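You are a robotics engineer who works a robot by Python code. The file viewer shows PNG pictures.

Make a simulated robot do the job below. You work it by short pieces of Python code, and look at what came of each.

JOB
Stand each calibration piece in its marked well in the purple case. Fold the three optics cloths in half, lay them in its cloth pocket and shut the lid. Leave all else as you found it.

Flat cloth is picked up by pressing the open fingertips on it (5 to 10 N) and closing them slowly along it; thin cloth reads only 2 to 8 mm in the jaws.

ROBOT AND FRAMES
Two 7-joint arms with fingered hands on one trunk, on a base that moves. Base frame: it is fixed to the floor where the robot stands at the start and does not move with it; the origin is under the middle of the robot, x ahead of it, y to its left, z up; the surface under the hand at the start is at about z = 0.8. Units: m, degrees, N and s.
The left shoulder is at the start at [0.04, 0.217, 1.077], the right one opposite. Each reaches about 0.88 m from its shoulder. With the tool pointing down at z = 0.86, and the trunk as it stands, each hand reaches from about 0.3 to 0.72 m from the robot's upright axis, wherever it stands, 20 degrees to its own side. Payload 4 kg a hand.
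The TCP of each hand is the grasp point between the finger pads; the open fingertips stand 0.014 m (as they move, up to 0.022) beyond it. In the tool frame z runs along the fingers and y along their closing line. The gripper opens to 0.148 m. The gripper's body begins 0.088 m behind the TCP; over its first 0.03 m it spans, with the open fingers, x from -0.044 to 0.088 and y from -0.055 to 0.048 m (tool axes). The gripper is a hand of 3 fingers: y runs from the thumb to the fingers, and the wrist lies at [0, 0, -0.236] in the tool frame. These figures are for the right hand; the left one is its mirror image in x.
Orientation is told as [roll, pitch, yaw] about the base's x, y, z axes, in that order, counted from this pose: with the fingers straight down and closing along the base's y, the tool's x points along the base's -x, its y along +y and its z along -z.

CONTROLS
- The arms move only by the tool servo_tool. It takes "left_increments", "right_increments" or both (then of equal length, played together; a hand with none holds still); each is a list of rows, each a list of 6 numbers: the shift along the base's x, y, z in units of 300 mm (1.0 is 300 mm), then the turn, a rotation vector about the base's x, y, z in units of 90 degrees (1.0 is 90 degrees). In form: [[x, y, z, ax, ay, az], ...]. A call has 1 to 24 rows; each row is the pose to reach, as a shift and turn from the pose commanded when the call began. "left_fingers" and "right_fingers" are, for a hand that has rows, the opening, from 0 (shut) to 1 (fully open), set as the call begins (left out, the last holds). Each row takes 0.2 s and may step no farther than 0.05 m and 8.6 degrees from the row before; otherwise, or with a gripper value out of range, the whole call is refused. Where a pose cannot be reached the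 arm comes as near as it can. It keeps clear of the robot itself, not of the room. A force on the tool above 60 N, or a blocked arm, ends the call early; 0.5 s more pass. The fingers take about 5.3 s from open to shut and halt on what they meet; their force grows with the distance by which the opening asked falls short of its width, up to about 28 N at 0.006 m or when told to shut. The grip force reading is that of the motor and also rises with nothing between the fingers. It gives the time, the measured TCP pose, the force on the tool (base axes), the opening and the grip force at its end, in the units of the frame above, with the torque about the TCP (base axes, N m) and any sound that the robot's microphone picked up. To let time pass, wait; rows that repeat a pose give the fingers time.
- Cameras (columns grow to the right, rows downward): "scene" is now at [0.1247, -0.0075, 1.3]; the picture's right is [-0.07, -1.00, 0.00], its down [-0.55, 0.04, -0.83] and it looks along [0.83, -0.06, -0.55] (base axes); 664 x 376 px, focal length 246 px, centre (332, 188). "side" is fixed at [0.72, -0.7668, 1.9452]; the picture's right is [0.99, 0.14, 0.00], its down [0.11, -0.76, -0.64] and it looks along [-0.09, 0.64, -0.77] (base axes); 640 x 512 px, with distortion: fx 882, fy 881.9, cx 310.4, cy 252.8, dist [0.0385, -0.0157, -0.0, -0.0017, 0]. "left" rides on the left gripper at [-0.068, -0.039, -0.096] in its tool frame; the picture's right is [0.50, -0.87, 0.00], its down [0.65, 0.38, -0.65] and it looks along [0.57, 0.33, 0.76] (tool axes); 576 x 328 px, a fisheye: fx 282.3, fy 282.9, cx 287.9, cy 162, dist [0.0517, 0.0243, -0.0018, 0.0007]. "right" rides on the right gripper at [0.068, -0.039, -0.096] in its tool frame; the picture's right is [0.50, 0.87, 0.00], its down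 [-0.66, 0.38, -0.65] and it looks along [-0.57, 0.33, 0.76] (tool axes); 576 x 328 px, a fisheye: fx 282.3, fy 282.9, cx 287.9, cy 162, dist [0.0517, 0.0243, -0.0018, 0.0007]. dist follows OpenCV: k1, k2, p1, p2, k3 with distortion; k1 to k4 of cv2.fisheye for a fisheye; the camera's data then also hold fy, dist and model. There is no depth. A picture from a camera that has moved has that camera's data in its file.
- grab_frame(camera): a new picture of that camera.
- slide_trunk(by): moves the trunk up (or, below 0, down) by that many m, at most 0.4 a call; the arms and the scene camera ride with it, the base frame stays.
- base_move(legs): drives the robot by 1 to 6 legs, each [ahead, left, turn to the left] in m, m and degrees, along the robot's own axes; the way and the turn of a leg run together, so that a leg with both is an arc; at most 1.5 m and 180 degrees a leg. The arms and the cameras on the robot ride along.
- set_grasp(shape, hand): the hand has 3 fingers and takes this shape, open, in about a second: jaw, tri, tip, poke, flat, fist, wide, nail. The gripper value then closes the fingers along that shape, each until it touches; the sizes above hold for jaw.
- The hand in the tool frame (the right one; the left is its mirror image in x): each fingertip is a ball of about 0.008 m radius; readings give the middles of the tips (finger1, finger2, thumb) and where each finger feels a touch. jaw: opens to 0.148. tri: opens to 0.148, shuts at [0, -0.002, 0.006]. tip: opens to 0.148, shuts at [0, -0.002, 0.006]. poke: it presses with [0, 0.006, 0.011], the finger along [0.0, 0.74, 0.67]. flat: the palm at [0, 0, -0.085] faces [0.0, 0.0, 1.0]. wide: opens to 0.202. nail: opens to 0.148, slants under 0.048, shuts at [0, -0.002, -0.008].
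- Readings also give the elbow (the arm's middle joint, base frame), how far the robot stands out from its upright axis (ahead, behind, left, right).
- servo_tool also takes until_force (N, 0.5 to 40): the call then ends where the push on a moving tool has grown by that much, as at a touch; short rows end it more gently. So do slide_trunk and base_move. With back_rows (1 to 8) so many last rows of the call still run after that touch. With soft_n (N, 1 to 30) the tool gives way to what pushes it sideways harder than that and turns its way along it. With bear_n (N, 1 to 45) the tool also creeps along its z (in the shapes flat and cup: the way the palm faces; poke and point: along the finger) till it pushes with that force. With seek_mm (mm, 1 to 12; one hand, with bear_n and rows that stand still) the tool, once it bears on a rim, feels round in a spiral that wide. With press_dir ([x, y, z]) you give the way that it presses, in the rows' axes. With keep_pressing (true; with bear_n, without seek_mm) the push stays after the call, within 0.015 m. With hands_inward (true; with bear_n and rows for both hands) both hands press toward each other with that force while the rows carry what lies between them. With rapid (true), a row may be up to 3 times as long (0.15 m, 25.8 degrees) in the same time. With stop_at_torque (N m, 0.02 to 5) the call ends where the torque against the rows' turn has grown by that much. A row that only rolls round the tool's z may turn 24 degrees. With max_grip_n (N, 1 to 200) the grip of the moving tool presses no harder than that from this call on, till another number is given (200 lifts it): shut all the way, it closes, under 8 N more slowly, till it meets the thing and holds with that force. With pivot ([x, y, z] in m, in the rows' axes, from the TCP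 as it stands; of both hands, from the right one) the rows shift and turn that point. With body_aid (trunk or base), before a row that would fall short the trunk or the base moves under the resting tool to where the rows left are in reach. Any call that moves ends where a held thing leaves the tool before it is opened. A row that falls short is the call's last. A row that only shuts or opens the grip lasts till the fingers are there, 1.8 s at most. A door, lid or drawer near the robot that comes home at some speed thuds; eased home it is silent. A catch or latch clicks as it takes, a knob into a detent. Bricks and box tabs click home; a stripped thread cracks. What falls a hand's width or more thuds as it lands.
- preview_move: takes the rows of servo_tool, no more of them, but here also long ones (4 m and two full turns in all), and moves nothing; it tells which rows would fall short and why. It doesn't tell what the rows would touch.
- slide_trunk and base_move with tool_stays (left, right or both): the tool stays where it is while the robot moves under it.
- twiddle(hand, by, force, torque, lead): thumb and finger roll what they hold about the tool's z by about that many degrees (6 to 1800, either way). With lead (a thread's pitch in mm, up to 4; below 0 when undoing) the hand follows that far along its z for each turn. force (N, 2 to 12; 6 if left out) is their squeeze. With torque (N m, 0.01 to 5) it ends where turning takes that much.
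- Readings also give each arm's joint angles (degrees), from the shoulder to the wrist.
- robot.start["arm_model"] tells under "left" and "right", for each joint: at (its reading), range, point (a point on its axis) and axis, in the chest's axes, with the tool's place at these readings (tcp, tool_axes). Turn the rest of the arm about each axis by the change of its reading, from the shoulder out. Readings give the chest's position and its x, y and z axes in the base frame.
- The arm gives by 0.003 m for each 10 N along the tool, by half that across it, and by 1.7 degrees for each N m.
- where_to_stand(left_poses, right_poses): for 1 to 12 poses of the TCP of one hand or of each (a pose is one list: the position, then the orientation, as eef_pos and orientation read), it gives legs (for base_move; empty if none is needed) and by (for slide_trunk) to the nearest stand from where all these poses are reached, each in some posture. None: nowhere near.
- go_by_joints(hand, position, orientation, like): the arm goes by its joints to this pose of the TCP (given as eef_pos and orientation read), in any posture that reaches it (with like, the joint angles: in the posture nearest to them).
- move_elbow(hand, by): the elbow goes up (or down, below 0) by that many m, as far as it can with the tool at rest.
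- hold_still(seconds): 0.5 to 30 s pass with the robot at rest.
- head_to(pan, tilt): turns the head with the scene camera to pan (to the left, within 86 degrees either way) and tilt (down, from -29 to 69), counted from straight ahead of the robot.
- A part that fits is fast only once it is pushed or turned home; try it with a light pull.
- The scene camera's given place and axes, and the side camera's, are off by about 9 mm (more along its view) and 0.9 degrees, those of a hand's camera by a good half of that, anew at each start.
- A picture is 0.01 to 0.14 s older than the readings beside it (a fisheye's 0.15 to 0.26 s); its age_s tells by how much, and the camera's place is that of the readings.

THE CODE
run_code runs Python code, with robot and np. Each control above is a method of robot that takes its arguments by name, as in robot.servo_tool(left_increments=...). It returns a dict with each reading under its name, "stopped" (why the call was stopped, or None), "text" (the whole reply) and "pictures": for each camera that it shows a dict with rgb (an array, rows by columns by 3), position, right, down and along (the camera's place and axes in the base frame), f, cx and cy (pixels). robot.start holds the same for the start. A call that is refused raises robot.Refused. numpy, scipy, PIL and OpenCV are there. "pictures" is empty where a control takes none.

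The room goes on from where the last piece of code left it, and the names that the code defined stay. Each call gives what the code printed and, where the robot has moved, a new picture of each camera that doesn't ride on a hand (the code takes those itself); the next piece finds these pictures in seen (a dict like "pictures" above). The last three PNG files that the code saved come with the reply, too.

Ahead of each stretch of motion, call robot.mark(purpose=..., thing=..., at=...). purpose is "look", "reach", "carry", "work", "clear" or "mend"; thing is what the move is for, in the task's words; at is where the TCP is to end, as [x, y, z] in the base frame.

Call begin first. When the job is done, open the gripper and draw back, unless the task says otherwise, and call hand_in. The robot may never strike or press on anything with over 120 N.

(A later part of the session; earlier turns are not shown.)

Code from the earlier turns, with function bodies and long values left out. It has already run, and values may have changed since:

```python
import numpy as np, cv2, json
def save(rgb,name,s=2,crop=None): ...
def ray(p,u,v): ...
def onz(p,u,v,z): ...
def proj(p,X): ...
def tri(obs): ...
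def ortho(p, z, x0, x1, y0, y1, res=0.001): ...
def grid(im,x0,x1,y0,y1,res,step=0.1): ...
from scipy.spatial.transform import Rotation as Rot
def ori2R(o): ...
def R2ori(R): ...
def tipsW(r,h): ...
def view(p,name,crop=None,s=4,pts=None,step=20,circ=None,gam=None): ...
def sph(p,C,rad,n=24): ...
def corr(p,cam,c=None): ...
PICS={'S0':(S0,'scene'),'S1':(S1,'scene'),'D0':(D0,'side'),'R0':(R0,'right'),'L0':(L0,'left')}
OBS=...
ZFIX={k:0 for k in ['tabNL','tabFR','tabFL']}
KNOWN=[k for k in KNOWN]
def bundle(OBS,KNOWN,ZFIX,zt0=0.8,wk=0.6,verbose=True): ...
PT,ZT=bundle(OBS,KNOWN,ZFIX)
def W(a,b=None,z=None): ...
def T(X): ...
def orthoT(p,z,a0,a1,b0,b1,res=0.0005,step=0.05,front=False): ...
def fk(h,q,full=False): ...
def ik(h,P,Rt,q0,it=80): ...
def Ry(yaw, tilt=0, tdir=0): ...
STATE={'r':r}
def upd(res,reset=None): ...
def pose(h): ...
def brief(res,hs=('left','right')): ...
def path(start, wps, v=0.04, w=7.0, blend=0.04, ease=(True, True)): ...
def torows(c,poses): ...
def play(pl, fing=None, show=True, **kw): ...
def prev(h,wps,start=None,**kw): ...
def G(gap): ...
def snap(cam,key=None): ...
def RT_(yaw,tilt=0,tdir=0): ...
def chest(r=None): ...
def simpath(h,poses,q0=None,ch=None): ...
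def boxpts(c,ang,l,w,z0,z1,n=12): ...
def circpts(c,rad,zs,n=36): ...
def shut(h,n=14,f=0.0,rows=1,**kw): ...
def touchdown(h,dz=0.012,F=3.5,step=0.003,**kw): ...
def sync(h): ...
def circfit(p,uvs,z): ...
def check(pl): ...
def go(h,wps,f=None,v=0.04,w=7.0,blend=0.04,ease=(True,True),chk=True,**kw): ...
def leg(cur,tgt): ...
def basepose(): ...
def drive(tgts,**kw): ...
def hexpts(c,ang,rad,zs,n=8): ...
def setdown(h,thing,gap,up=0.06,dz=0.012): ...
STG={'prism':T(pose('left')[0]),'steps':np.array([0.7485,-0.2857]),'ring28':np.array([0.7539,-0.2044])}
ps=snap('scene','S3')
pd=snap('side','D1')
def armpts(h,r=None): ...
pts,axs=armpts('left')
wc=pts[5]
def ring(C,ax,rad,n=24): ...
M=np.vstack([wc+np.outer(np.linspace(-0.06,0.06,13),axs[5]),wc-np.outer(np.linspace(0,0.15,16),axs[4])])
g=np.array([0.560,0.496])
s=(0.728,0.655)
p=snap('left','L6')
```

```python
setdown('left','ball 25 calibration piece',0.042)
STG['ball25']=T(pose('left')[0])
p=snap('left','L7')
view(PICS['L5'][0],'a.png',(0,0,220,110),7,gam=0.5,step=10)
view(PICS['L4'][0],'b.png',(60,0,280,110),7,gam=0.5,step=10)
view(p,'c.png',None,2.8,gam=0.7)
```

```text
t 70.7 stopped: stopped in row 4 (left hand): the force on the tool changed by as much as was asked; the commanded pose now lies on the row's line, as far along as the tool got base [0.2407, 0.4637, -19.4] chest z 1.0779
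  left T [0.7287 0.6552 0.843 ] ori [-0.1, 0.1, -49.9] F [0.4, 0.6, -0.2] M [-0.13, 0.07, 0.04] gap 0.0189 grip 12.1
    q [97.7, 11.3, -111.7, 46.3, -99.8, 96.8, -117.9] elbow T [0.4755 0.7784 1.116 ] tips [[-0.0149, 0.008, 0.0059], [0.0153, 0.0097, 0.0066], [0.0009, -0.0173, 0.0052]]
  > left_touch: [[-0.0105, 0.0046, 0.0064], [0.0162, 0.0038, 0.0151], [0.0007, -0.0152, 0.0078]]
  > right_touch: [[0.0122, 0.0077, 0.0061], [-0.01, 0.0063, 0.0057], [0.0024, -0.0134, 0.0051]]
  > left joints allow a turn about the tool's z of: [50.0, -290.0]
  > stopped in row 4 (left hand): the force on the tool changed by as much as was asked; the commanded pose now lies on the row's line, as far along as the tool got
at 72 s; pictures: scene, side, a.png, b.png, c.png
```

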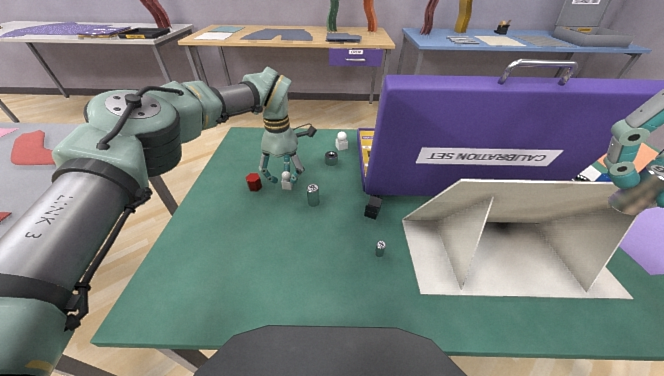

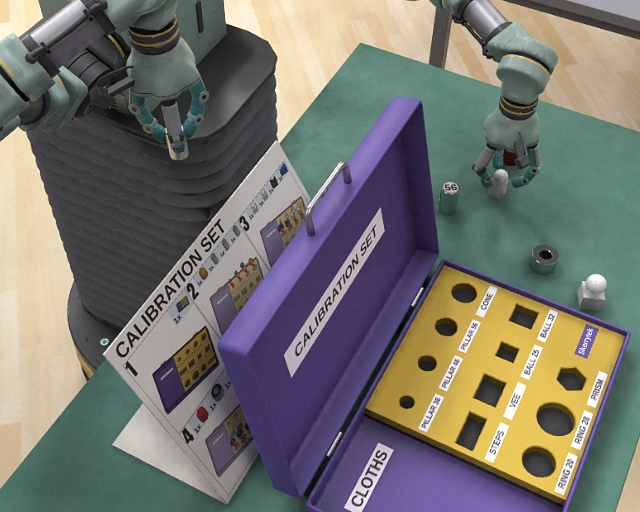

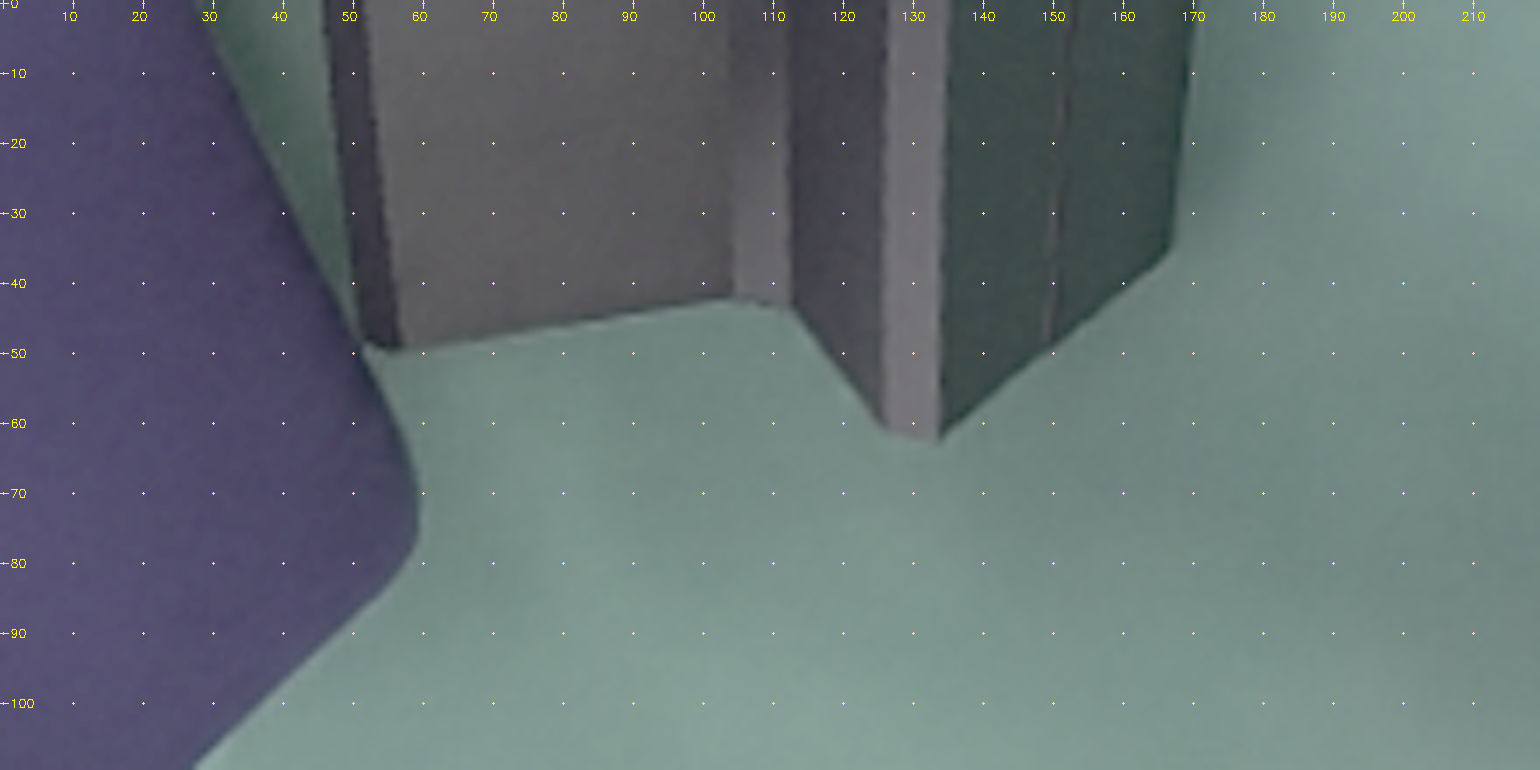

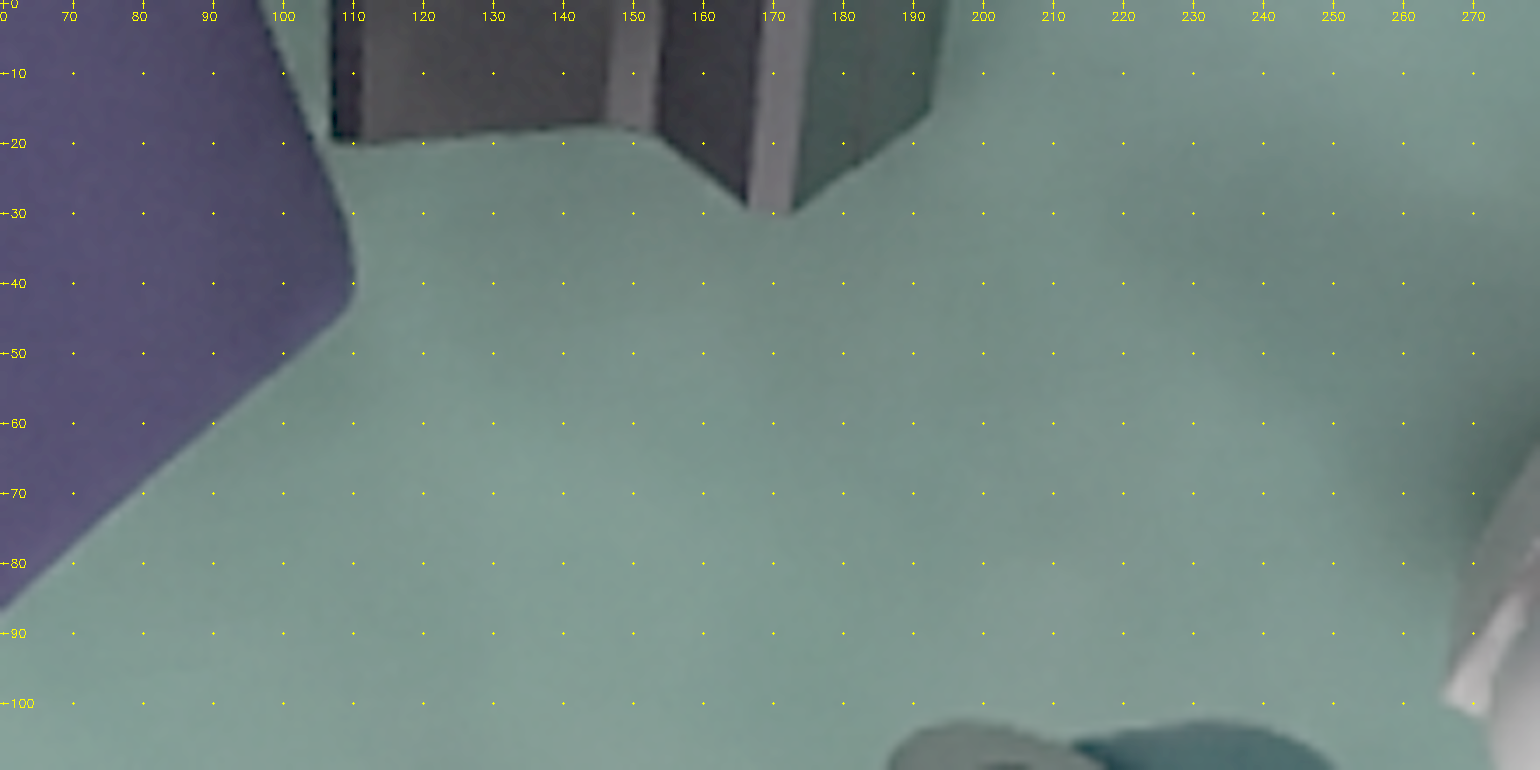

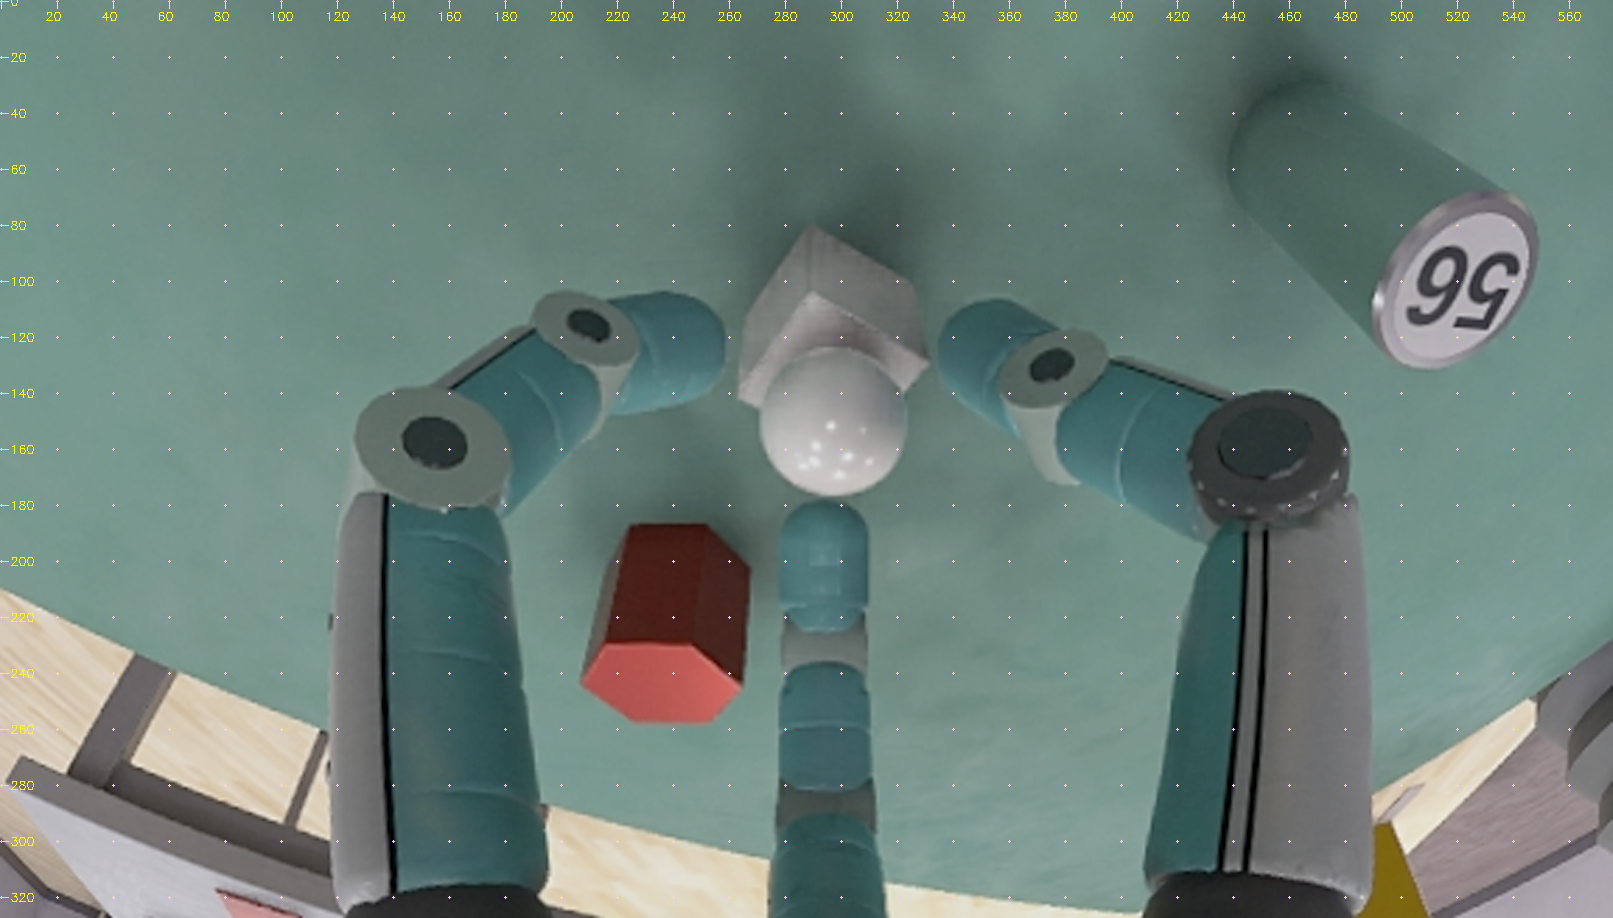

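```python
def add(n,**kw): OBS.setdefault(n,{}).update(kw)
add('v_nl',R1=(197.5,43),R2=(163.3,85.3),R5=(229.3,198.5),R6=(224.6,249.5),R8=(167,36.5))
add('footR',R1=(195.3,156.5),R2=(175.3,216),R8=(244,128.7),R9=(217.7,9.7),R10=(191.3,28.7),S2=(632.5,297.5))
add('footL',R9=(258,292.5),R11=(295,80.3),S2=(420.3,293.3))
add('p46',R1=(204,238),R5=(325.3,299),R9=(283.7,97.7))
add('o_nl',R3=(122.5,95),R4=(115.5,102))
add('v_fl',R3=(471.5,172),R7=(336,184))
add('w_nl',R7=(245.7,244.3)); add('w_fl',R7=(8.5,224.5))
add('coneT',R3=(541.5,231),R4=(547.5,241.5),R7=(361,287.5))
add('cardTL',R11=(248.5,211.3),S2=(460.5,178.3))
add('p56',R11=(221.5,213),S2=(312.3,187.5),L7=(519.7,99.8))
add('ball25',R11=(249.7,176.7),S2=(342.2,222),L1=(142.5,34.3),L2=(82.8,93.5),L4=(292,102.5))
add('tabNL',L1=(255.5,311),S2=(90,341)); add('tabFL',S2=(231,126.3))
add('p36',S2=(380.6,243.8))
add('ring20',S2=(330.7,154.5),D0=(544.5,254.3),L4=(26,172.8))
add('lab3',S2=(421.3,146.3)); add('lab1',S2=(563.5,149.3)); add('lab2',S2=(546.5,165.5))
add('prv1',L1=(277.5,79),S2=(349.3,260.3)); add('prv2',L1=(313,81.5),S2=(344,267.7))
OBS.pop('prv1');OBS.pop('prv2')
add('prism',L1=(292.4,107.3),S2=(339.3,259.7))
add('ps1',L7=(216,229.3),L6=(217,218.7)); add('ps2',L7=(246.5,229),L6=(247,219))
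add('ve_nb',L5=(167.3,34.7),L4=(192.3,15.5),S2=(363.8,215)); ZFIX['ve_nb']=0
add('ve_nt',L5=(134,62.7),L4=(173,30.3))
add('ve_ft',L5=(51,49),L4=(107,19.8),S2=(370.5,195.3))
add('ve_g',L5=(108.5,42.7),L4=(149.5,18))
add('ve_nb2',S2=(375,218.7),S0=(257,218.5),R0=(323,191.5)); ZFIX['ve_nb2']=0
PT,ZT=bundle(OBS,KNOWN,ZFIX,ZT)
for k in ['ve_nb','ve_nb2','ve_nt','ve_ft','ve_g','ball25','p36','p56','p46','prism','ring20','coneT','lidL','cardTL']: print(k,T(PT[k]))
# finger joint places in the tool frame, from the pictures
def intool(key):
    p,cam=PICS[key]; q=corr(p,cam); r=p['state']; P=np.array(r[cam+'_eef_pos']); R=ori2R(r[cam+'_orientation'])
    q=dict(q); q['position']=R.T@(q['position']-P)
    for k in('right','down','along'): q[k]=R.T@q[k]
    return q
for key,uvs in [('R1',[(454.5,142),(387,97)]),('R2',[(425.5,146),(357,107)]),('R5',[(475.5,141),(411.5,88.5)])]:
    q=intool(key); e=np.array([0.866,0.5,0]); n=np.array([0.5,-0.866,0])
    for uv in uvs:
        o,d=ray(q,*uv); X=o+d*(0.010-o@n)/(d@n); print(key,'R',round(X@e,4),'z',round(X[2],4))
```

```text
scene [-2.0384  1.9964  2.3359] [-0.2654 -0.2395 -1.2102]
side [ 9.3927 -0.7518 -4.43  ] [-0.2457  0.0212 -0.1636]
left [-3.3722 -2.0143 -7.3143] [ 0.1444  0.0471 -0.1288]
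right [3.0935 0.8664 4.0236] [-0.1102  0.4806 -0.2621]
zt 0.7975135350524266 cost 90.39060841052742
{('p46', 'L0'): array([1.4, 0.9]), ('footR', 'R9'): array([-0.2, -1.6]), ('v_nl', 'R5'): array([-1.5, -0.1]), ('ve_ft', 'S2'): array([-0.2, -1.4]), (0, 'S0'): array([ 0.9, -1.3]), (1, 'S0'): array([1.3, 0.7]), (3, 'S0'): array([ 0.6, -1.3]), (5, 'S0'): array([-1.3,  1.1]), (7, 'D0'): array([1.2, 0.4]), (11, 'R0'): array([-1.4,  0.8]), (13, 'R0'): array([-1. ,  1.4]), (16, 'L0'): array([0.9, 2.7]), (17, 'L0'): array([-1.6,  2.5])}
ve_nb [0.6212 0.4379 0.7977]
ve_nb2 [0.6099 0.4088 0.7978]
ve_nt [0.6204 0.4378 0.8387]
ve_ft [0.6595 0.4201 0.8382]
ve_g [0.641  0.429  0.8211]
ball25 [0.5609 0.4961 0.8389]
p36 [0.5086 0.4117 0.8318]
p56 [0.6653 0.5717 0.8516]
p46 [ 0.3707 -0.0388  0.8442]
prism [0.4647 0.5035 0.8371]
ring20 [0.8542 0.5272 0.8259]
coneT [ 0.7076 -0.1266  0.851 ]
lidL [0.6006 0.4305 1.1332]
cardTL [0.4574 0.3403 1.0629]
R1 R 0.0575 z -0.0428
R1 R 0.048 z -0.0118
R2 R 0.0505 z -0.0398
R2 R 0.0372 z -0.0095
R5 R 0.062 z -0.0453
R5 R 0.0565 z -0.0132
at 72 s; pictures: none, as the robot has not moved
```

```python
def handsph(h,gap):
    R=gap/2+0.008; S=[]
    Rd=np.interp(R,[0.008,0.02,0.032,0.0435,0.082],[0.027,0.0372,0.048,0.0565,0.085]); zd=np.interp(R,[0.008,0.02,0.032,0.0435,0.082],[-0.007,-0.0095,-0.0118,-0.0132,-0.018])
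    Rm=np.interp(R,[0.008,0.02,0.032,0.0435,0.082],[0.044,0.0505,0.0575,0.062,0.073]); zm=np.interp(R,[0.008,0.02,0.032,0.0435,0.082],[-0.037,-0.04,-0.043,-0.045,-0.048])
    for an in (30,150,270):
        e=np.array([np.cos(np.radians(an)),np.sin(np.radians(an))])
        J=[(R,0.006,0.0085),(Rd,zd,0.011),(Rm,zm,0.013),(0.038,-0.09,0.012)]
        for i in range(3):
            for s in np.linspace(0,1,4,endpoint=False):
                j=np.array(J[i])*(1-s)+np.array(J[i+1])*s; S.append([*(e*j[0]),j[1],j[2]])
        S.append([*(e*0.034),-0.102,0.019])
    for an in (90,210,330):
        e=np.array([np.cos(np.radians(an)),np.sin(np.radians(an))]); S.append([*(e*0.024),-0.102,0.019])
    S+=[[0,0,-0.125,0.038],[0,0,-0.15,0.031],[0,0,-0.175,0.031],[0,0,-0.2,0.035],[0,0,-0.236,0.054]]
    sx=1 if h=='right' else -1
    S+=[[sx*0.076,-0.044,-0.108,0.021],[sx*0.055,-0.032,-0.112,0.008],[sx*0.065,-0.037,-0.135,0.005]]
    return np.array(S)
def boxd(P,c,Rb,half):
    q=np.abs((P-c)@Rb)-half; return np.linalg.norm(np.maximum(q,0),axis=1)+np.minimum(q.max(1),0)
def roty(d): return Rot.from_euler('y',d,degrees=True).as_matrix()
OBST={'lid':(np.array([0.651,0.1935,0.989]),roty(-11.3),np.array([0.0215,0.238,0.157])),
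      'card':(np.array([0.532,0.13,0.931]),roty(-29.6),np.array([0.003,0.211,0.152])),
      'case':(np.array([0.8595,0.1935,0.815]),np.eye(3),np.array([0.157,0.238,0.018]))}
def clear(h,poses,gap,cyl={},skip=()):
    out={}
    S=handsph(h,gap)
    for P,R in poses:
        X=T(P+S[:,:3]@R.T)
        d={k:boxd(X,*v)-S[:,3] for k,v in OBST.items() if k not in skip}; d['table']=X[:,2]-S[:,3]-ZT
        for k,(a,b,rad,top) in cyl.items():
            dr=np.hypot(X[:,0]-a,X[:,1]-b)-rad; dz=X[:,2]-top
            d[k]=np.hypot(np.maximum(dr,0),np.maximum(dz,0))+np.minimum(np.maximum(dr,dz),0)-S[:,3]
        for k,v in d.items():
            i=v.argmin()
            if k not in out or v[i]<out[k][0]: out[k]=(round(float(v[i]),4),int(i))
    return out
CY={'p36':(0.5086,0.4117,0.01,0.833),'p56':(0.6653,0.5717,0.016,0.853),'ball25':(0.729,0.655,0.018,0.852),'prism':(0.721,0.745,0.021,0.838),'ring20':(0.854,0.527,0.022,0.828)}
def veegrasp(c,ang,t,sf=-0.009,hf=0.0255,k=0):
    u=np.array([np.cos(np.radians(ang)),np.sin(np.radians(ang)),0]); z=np.array([0,0,1.]); tt=np.radians(t)
    F=np.array([*c,ZT+hf])+sf*u; ey=np.cos(tt)*u+np.sin(tt)*z; ez=np.sin(tt)*u-np.cos(tt)*z
    return W(F-0.0124*ey-0.006*ez),RT_(ang+150,t,ang)
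vc=(0.6354,0.4143)
for t in (14,16,18,20,22):
    P,R=veegrasp(vc,-24,t); print(t,T(P),clear('left',[(P,R)],0.05,CY),clear('left',[(P,R)],0.03)['lid'])
P,R=veegrasp(vc,-24,19)
pre=P-0.06*R[:,2]+W(-0.012,0.005,0)
s=T(pose('left')[0])[:2]
wp=[(W(*s,0.90),RT_(-30)),(W(0.63,0.60,0.915),RT_(90,12,-24)),(W(0.565,0.48,0.905),R),(pre,R)]
ps_=path(pose('left'),wp,w=8); print(len(ps_),clear('left',ps_[2:],0.05,CY))
prev('left',wp+[(P,R)],w=8)
o=simpath('left',ps_); print(np.round(o[-1][0]),T(o[-1][2]))
```

```text
14 [0.6149 0.4234 0.8258] {'lid': (0.0003, 46), 'card': (0.0337, 5), 'case': (0.046, 30), 'table': (0.006, 13), 'p36': (0.0409, 21), 'p56': (0.0839, 47), 'ball25': (0.1716, 47), 'prism': (0.2347, 47), 'ring20': (0.1828, 32)} (0.0003, 46)
16 [0.6148 0.4235 0.8254] {'lid': (0.0087, 46), 'card': (0.0336, 5), 'case': (0.0467, 30), 'table': (0.0045, 13), 'p36': (0.0395, 21), 'p56': (0.0835, 34), 'ball25': (0.1718, 47), 'prism': (0.2342, 47), 'ring20': (0.1837, 31)} (0.0087, 46)
18 [0.6147 0.4235 0.8249] {'lid': (0.012, 28), 'card': (0.0333, 6), 'case': (0.0475, 30), 'table': (0.003, 13), 'p36': (0.0382, 21), 'p56': (0.0831, 34), 'ball25': (0.1721, 47), 'prism': (0.2337, 47), 'ring20': (0.1844, 31)} (0.0119, 30)
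20 [0.6147 0.4235 0.8244] {'lid': (0.0123, 28), 'card': (0.033, 8), 'case': (0.0482, 30), 'table': (0.0015, 13), 'p36': (0.0371, 21), 'p56': (0.0826, 34), 'ball25': (0.1724, 47), 'prism': (0.2333, 47), 'ring20': (0.1851, 30)} (0.0124, 30)
22 [0.6146 0.4236 0.8239] {'lid': (0.0126, 28), 'card': (0.0324, 8), 'case': (0.049, 30), 'table': (-0.0, 13), 'p36': (0.0362, 21), 'p56': (0.0822, 34), 'ball25': (0.1727, 47), 'prism': (0.2329, 47), 'ring20': (0.1856, 30)} (0.013, 30)
24 {'lid': (0.0336, 30), 'card': (0.0441, 8), 'case': (0.0963, 26), 'table': (0.059, 13), 'p36': (0.0508, 15), 'p56': (0.0495, 26), 'ball25': (0.0352, 13), 'prism': (0.0669, 0), 'ring20': (0.1476, 15)}
26 rows; every row is in reach
left fingertips at the last pose, as now bent (base frame): [[0.703, 0.212, 0.81], [0.714, 0.165, 0.824], [0.749, 0.202, 0.824]]
[  95.    6.  -92.   95. -131.   96.   97.] [0.4784 0.7445 1.111 ]
at 72 s; pictures: scene, side
```

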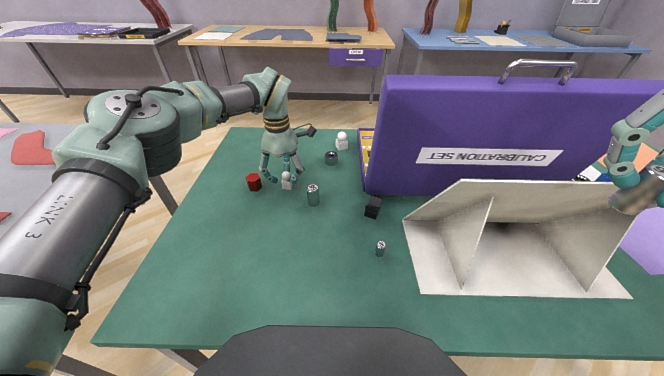

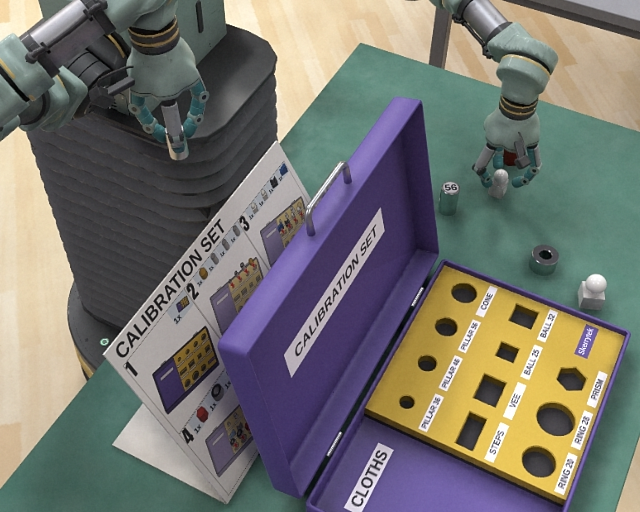

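```python
P,R=veegrasp(vc,-24,18,hf=0.026)
pre=P-0.045*R[:,2]+W(-0.008,0.004,0)
robot.mark(purpose='reach',thing='vee calibration piece',at=list(P))
wp=[(W(*s,0.90),RT_(-30)),(W(0.63,0.60,0.915),RT_(90,12,-24)),(W(0.57,0.475,0.90),R),(pre,R)]
go('left',wp,f=G(0.052),w=8.2,blend=0.025)
p=snap('left','L8')
def veepts(c,ang,l=0.044,w=0.032,h=0.04,z0=None):
    z0=ZT if z0 is None else z0
    u=np.array([np.cos(np.radians(ang)),np.sin(np.radians(ang))]); v=np.array([-u[1],u[0]]); o=[]
    pr=[(-l/2,0),(-l/2,h),(-l/2+0.003,h),(-0.002,0.024),(0.002,0.024),(l/2-0.003,h),(l/2,h),(l/2,0),(-l/2,0)]
    for sy in(-1,1):
        for i in range(len(pr)-1):
            for t in np.linspace(0,1,7):
                q=np.array(pr[i])*(1-t)+np.array(pr[i+1])*t; o.append(W(*(np.array(c)+q[0]*u+sy*w/2*v),z0+q[1]))
    return np.array(o)
view(p,'a.png',None,2.8,np.vstack([proj(p,veepts(vc,-24))]+[sph(p,x,0.008) for x in tipsW(STATE['r'],'left')]),gam=0.6)
```

```text
t 77.9 stopped: None base [0.2406, 0.4638, -19.4] chest z 1.0779
  left T [0.5935 0.4334 0.868 ] ori [-9.1, 15.2, 105.3] F [0.2, 0.4, 0.7] M [-0.07, 0.1, 0.01] gap 0.0531 grip 0.0
    q [94.5, 5.5, -92.9, 92.7, -130.5, 95.2, 96.1] elbow T [0.4787 0.7392 1.106 ] tips [[-0.0291, 0.0166, 0.0055], [0.0302, 0.0173, 0.0055], [0.0004, -0.0344, 0.0063]]
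  > right_touch: [[0.0118, 0.0075, 0.0065], [-0.0102, 0.0073, 0.0051], [0.0017, -0.0129, 0.0046]]
  > left joints allow a turn about the tool's z of: [280.0, -100.0]
at 78 s; pictures: scene, side, a.png
```

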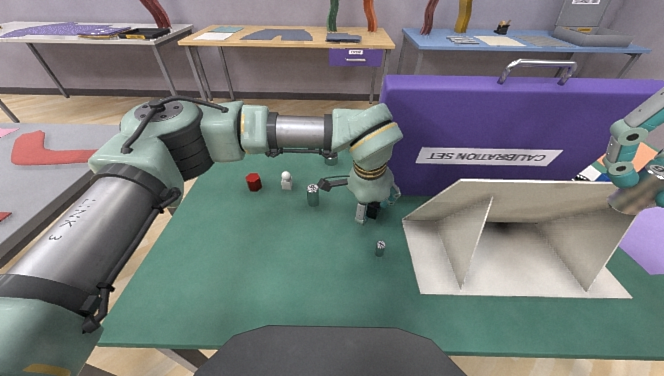

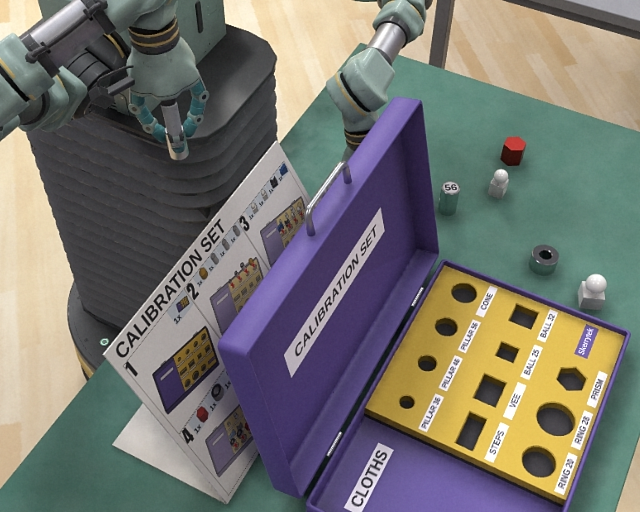

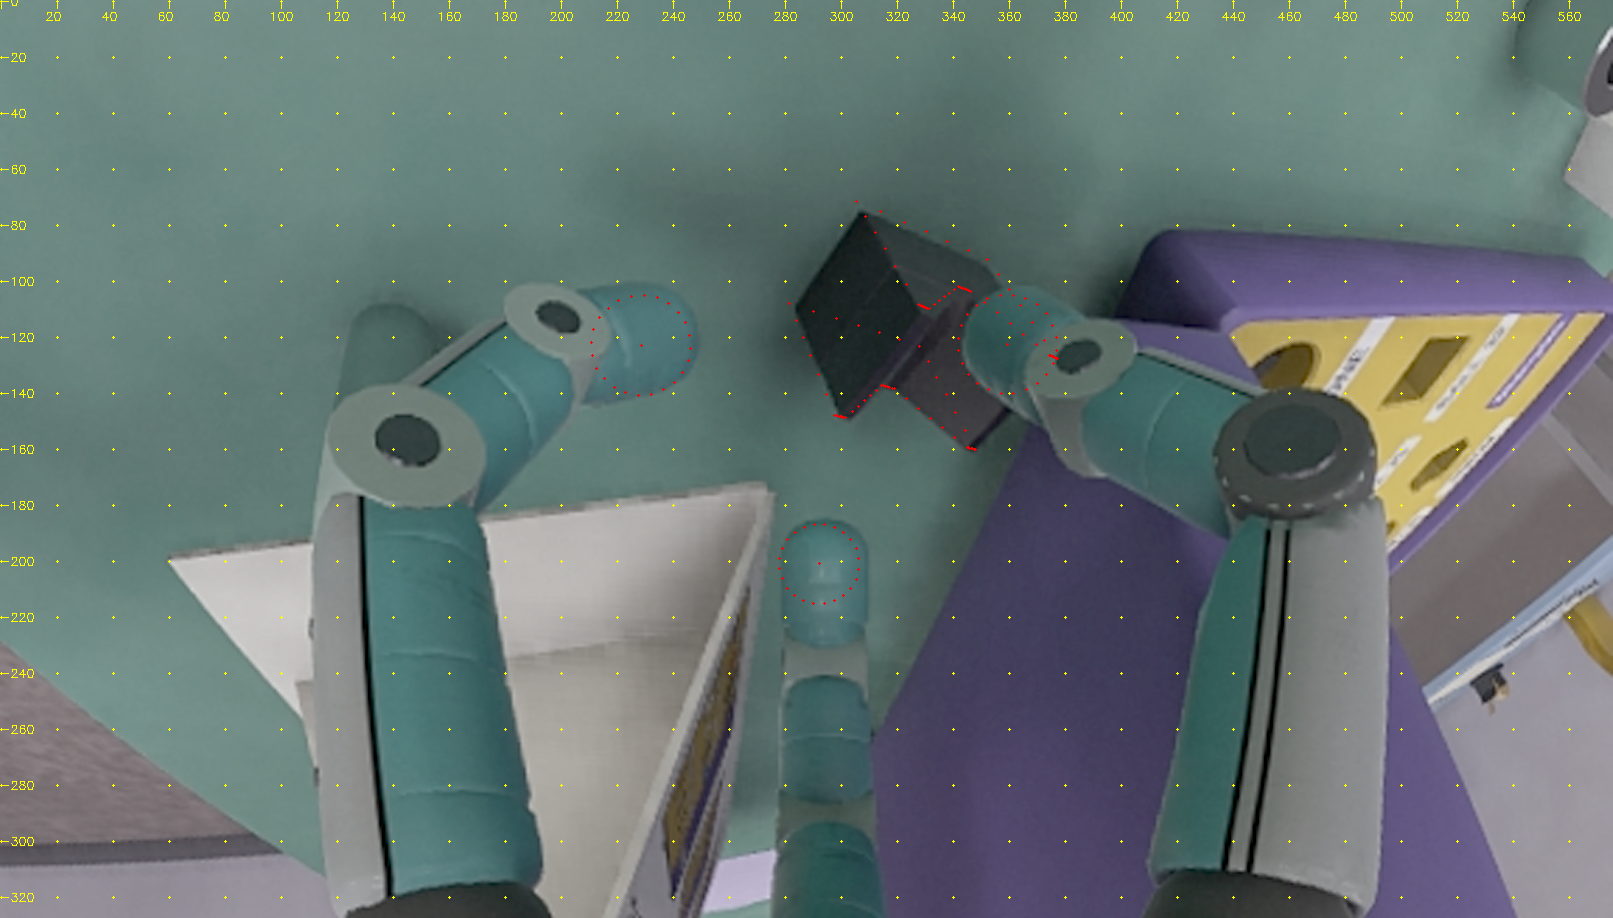

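```python
P,R=veegrasp((0.6352,0.4138),-24,18,hf=0.026)
res=go('left',[(P,R)],v=0.012,until_force=5)
if not res['stopped']:
    shut('left',22,rows=3)
p=snap('left','L9')
view(p,'a.png',None,2.8,np.vstack([proj(p,veepts(vc,-24))]+[sph(p,x,0.008) for x in tipsW(STATE['r'],'left')]),gam=0.6)
```

```text
t 80.6 stopped: None base [0.2406, 0.4638, -19.4] chest z 1.0779
  left T [0.6141 0.4225 0.8257] ori [-9.2, 15.7, 105.3] F [0.2, 0.3, 0.0] M [-0.06, 0.06, 0.02] gap 0.0531 grip 0.1
    q [89.8, 3.4, -94.6, 86.5, -133.0, 90.7, 94.9] elbow T [0.4793 0.7256 1.075 ] tips [[-0.0291, 0.0166, 0.0055], [0.0302, 0.0173, 0.0055], [0.0004, -0.0344, 0.0063]]
  > right_touch: [[0.0124, 0.0069, 0.0058], [-0.0097, 0.007, 0.0048], [0.0007, -0.0124, 0.0045]]
  > left joints allow a turn about the tool's z of: [280.0, -100.0]
t 84.5 stopped: None base [0.2406, 0.4638, -19.4] chest z 1.0779
  left T [0.6147 0.4229 0.825 ] ori [-9.1, 15.7, 105.3] F [-2.4, 1.2, -0.1] M [0.03, -0.06, 0.08] gap 0.0275 grip 19.1
    q [89.7, 3.4, -94.6, 86.3, -132.9, 90.6, 94.7] elbow T [0.4793 0.7256 1.074 ] tips [[-0.0049, 0.0029, 0.0051], [0.0203, 0.0133, 0.0054], [0.0007, -0.0236, 0.0048]]
  > left_mean force: [-0.45, 0.75, 0.23]
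  > left_touch: [[-0.0014, 0.0001, 0.0054], [0.0166, 0.0096, 0.0065], [0.0024, -0.0186, 0.0062]]
  > right_mean force: [0.23, 0.45, -1.52]
  > right_touch: [[0.0115, 0.0064, 0.0059], [-0.0105, 0.007, 0.0053], [0.0015, -0.0125, 0.0052]]
  > left joints allow a turn about the tool's z of: [280.0, -100.0]
at 84 s; pictures: scene, side, a.png
```

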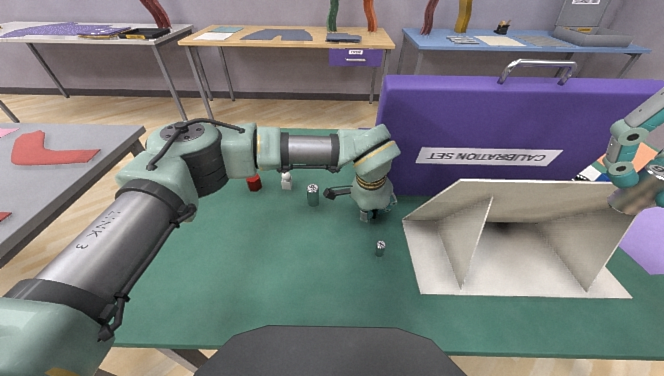

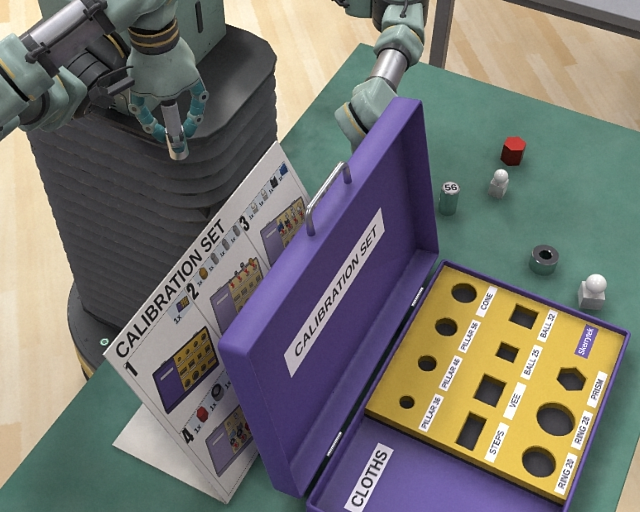

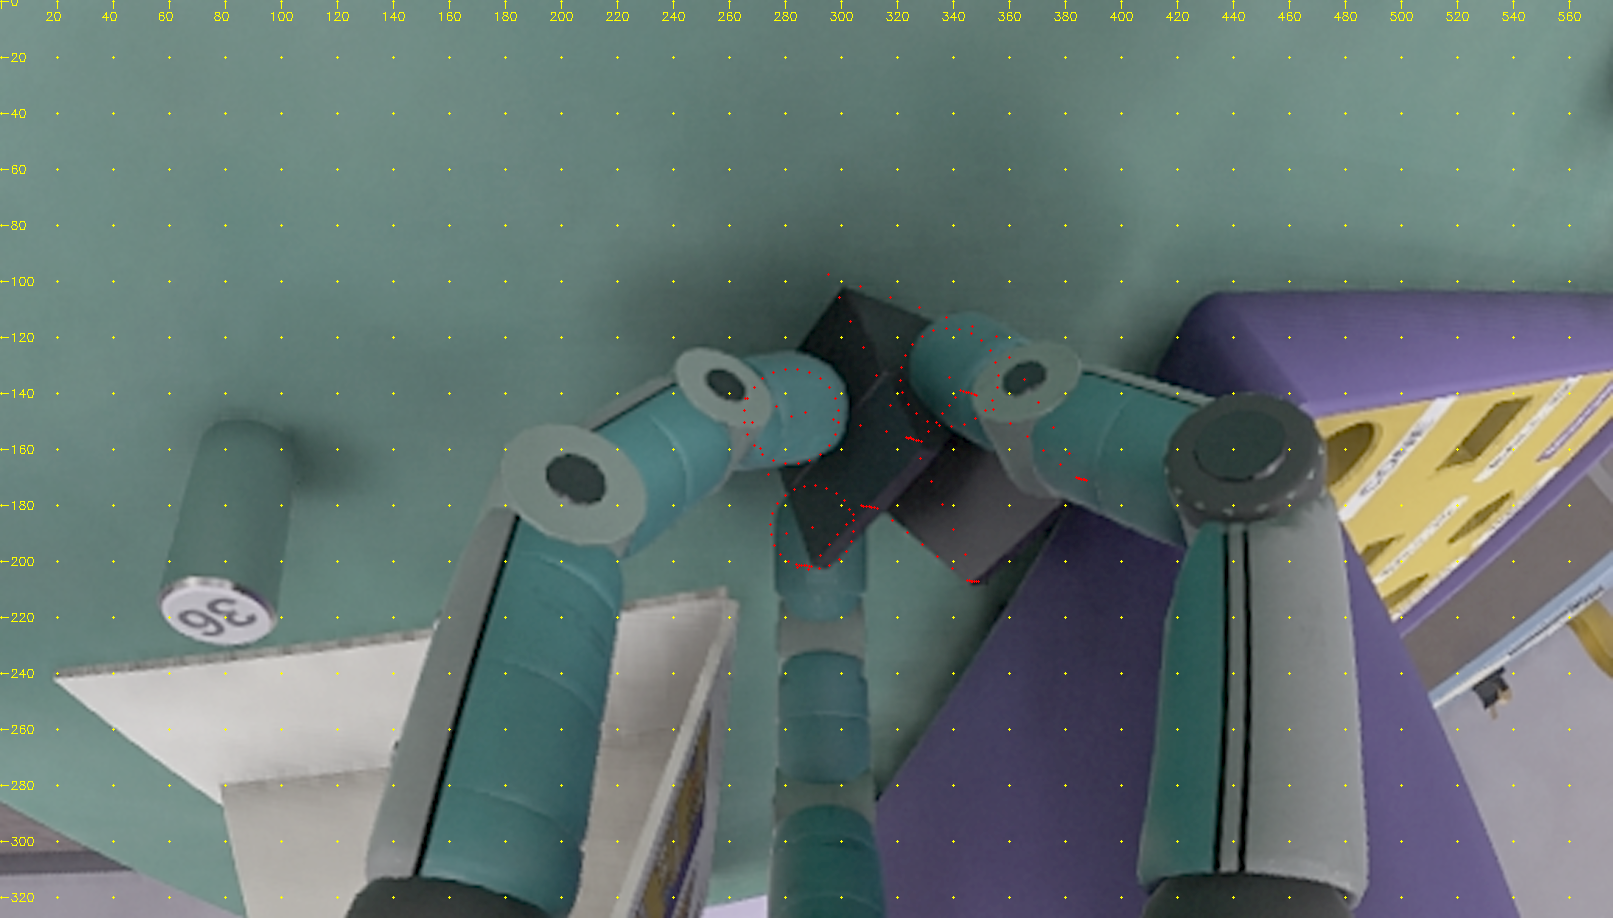

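```python
P,R=pose('left'); zg=P[2]
u3=W(np.cos(np.radians(-24)),np.sin(np.radians(-24)),0)
R2=Rot.from_euler('z',24,degrees=True).as_matrix()@R
s=(0.783,0.612)
wp=[(P-0.018*u3+[0,0,0.008],R),(W(0.575,0.47,0.885),R),(W(0.62,0.58,0.905),R2),(W(*s,0.90),R2),(W(*s,zg+0.009),R2)]
print(clear('left',path(pose('left'),wp,v=0.03,blend=0.02),0.03,CY))
robot.mark(purpose='carry',thing='vee calibration piece',at=list(W(*s,zg)))
go('left',wp,v=0.03,blend=0.02)
p=snap('left','L10')
view(p,'a.png',(180,40,440,240),5,gam=0.5); view(PICS['L9'][0],'b.png',(180,40,440,240),5,gam=0.5)
```

```text
{'lid': (0.0227, 30), 'card': (0.0359, 8), 'case': (0.0646, 30), 'table': (0.0121, 13), 'p36': (0.0377, 21), 'p56': (0.0291, 13), 'ball25': (0.0126, 20), 'prism': (0.0716, 47), 'ring20': (0.0461, 4)}
t 88.5 stopped: None base [0.2406, 0.4638, -19.4] chest z 1.0779
  left T [0.7837 0.6119 0.8343] ori [-9.1, 15.8, 129.6] F [-0.4, 0.2, -3.1] M [-0.06, 0.04, 0.03] gap 0.0272 grip 22.3
    q [89.6, 11.0, -93.2, 52.6, -126.3, 87.4, 78.4] elbow T [0.4777 0.7749 1.075 ] tips [[-0.0019, 0.0011, 0.0047], [0.0194, 0.0116, 0.0051], [-0.0001, -0.0231, 0.0042]]
  > left_touch: [[0.0013, -0.0013, 0.0072], [0.0165, 0.0083, 0.0048], [0.0016, -0.019, 0.0056]]
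  > right_touch: [[0.0125, 0.0075, 0.0062], [-0.0101, 0.007, 0.0055], [0.0007, -0.0119, 0.0059]]
  > left joints allow a turn about the tool's z of: [250.0, -110.0]
at 88 s; pictures: scene, side, a.png, b.png
```

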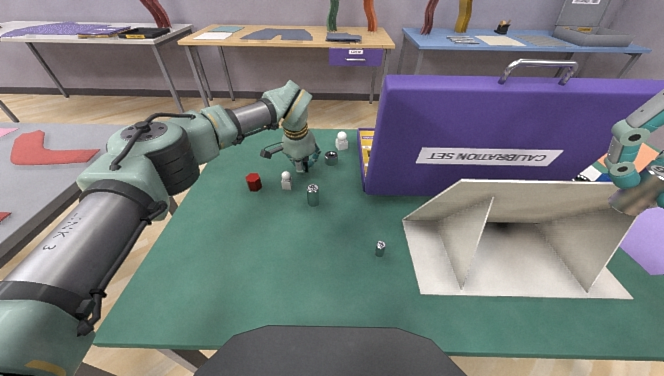

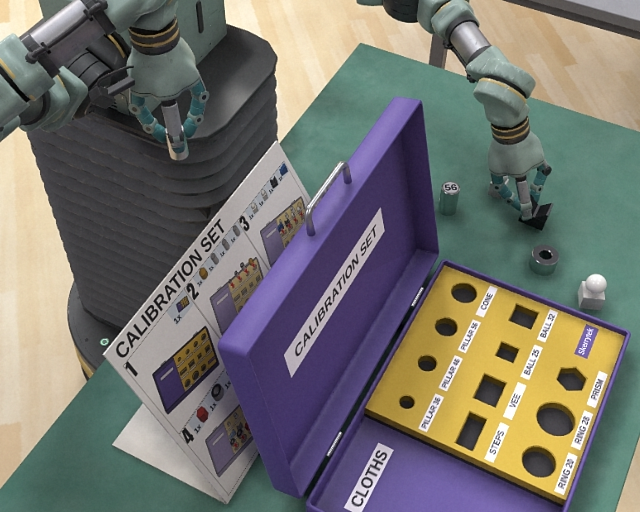

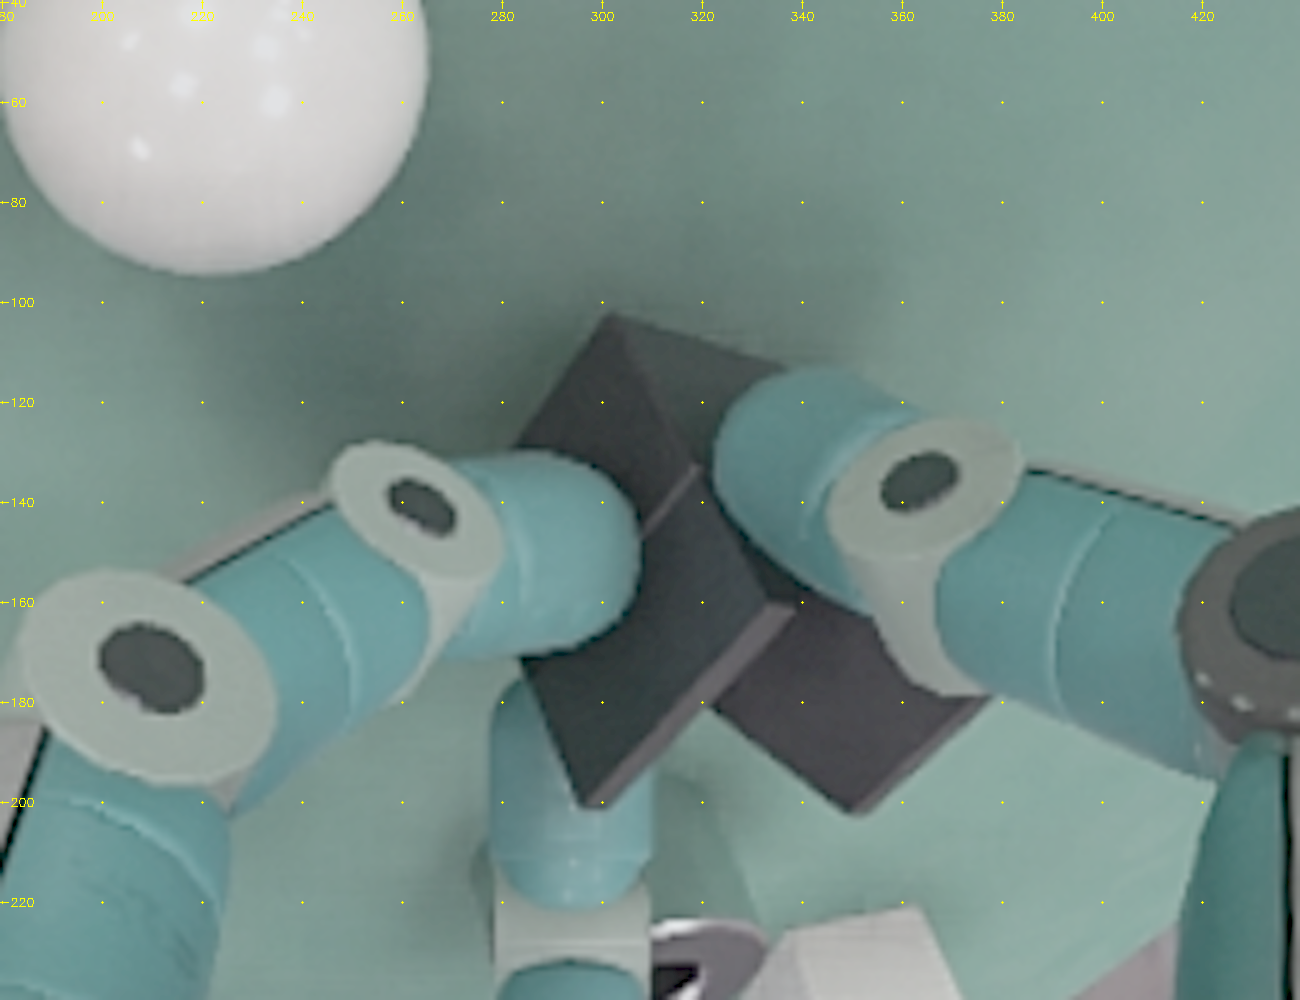

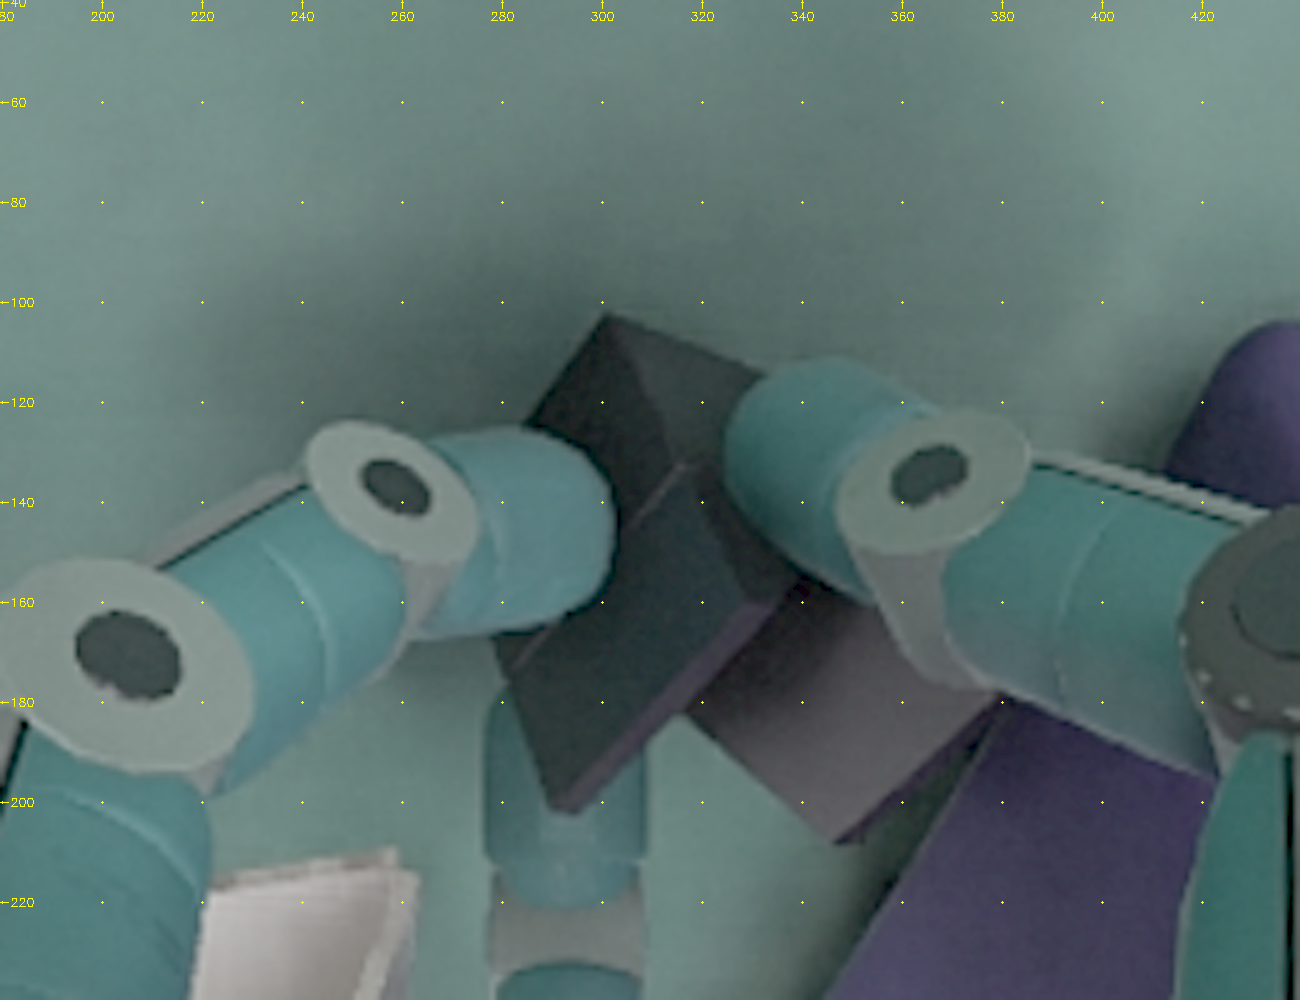

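```python
CY['ball25']=(0.729,0.655,0.0125,0.852); CY['ball25c']=(0.729,0.655,0.0185,0.824)
P,R=pose('left')
for db in (0,-0.006,-0.012):
    Pq=P+W(0.002,db,-0.009)
    print(db,{k:v for k,v in clear('left',[(Pq+[0,0,z],R) for z in (0,0.02,0.04)],0.05,CY).items() if k in('ball25','ball25c','p56','ring20','table')})
g=np.array([0.5086,0.4117])
for yaw in (120,150,180):
    for tl in (0,4):
        print(yaw,tl,{k:v for k,v in clear('left',[(W(*g,z),RT_(yaw,tl,-70)) for z in (0.83,0.86,0.9,0.95)],0.04,{}).items() if k in('lid','card')})
```

```text
0 {'table': (0.0033, 13), 'p56': (0.0365, 21), 'ball25': (0.019, 19), 'ring20': (0.0349, 4), 'ball25c': (0.0138, 18)}
-0.006 {'table': (0.0033, 13), 'p56': (0.033, 21), 'ball25': (0.0249, 20), 'ring20': (0.0313, 4), 'ball25c': (0.0197, 18)}
-0.012 {'table': (0.0033, 13), 'p56': (0.03, 21), 'ball25': (0.0309, 20), 'ring20': (0.0282, 4), 'ball25c': (0.0257, 18)}
120 0 {'lid': (0.0366, 46), 'card': (0.004, 8)}
120 4 {'lid': (0.0422, 46), 'card': (0.0069, 8)}
150 0 {'lid': (0.0366, 46), 'card': (0.0107, 8)}
150 4 {'lid': (0.0422, 46), 'card': (0.0137, 8)}
180 0 {'lid': (0.0366, 46), 'card': (0.0277, 39)}
180 4 {'lid': (0.0422, 46), 'card': (0.0332, 8)}
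at 88 s; pictures: none, as the robot has not moved
```

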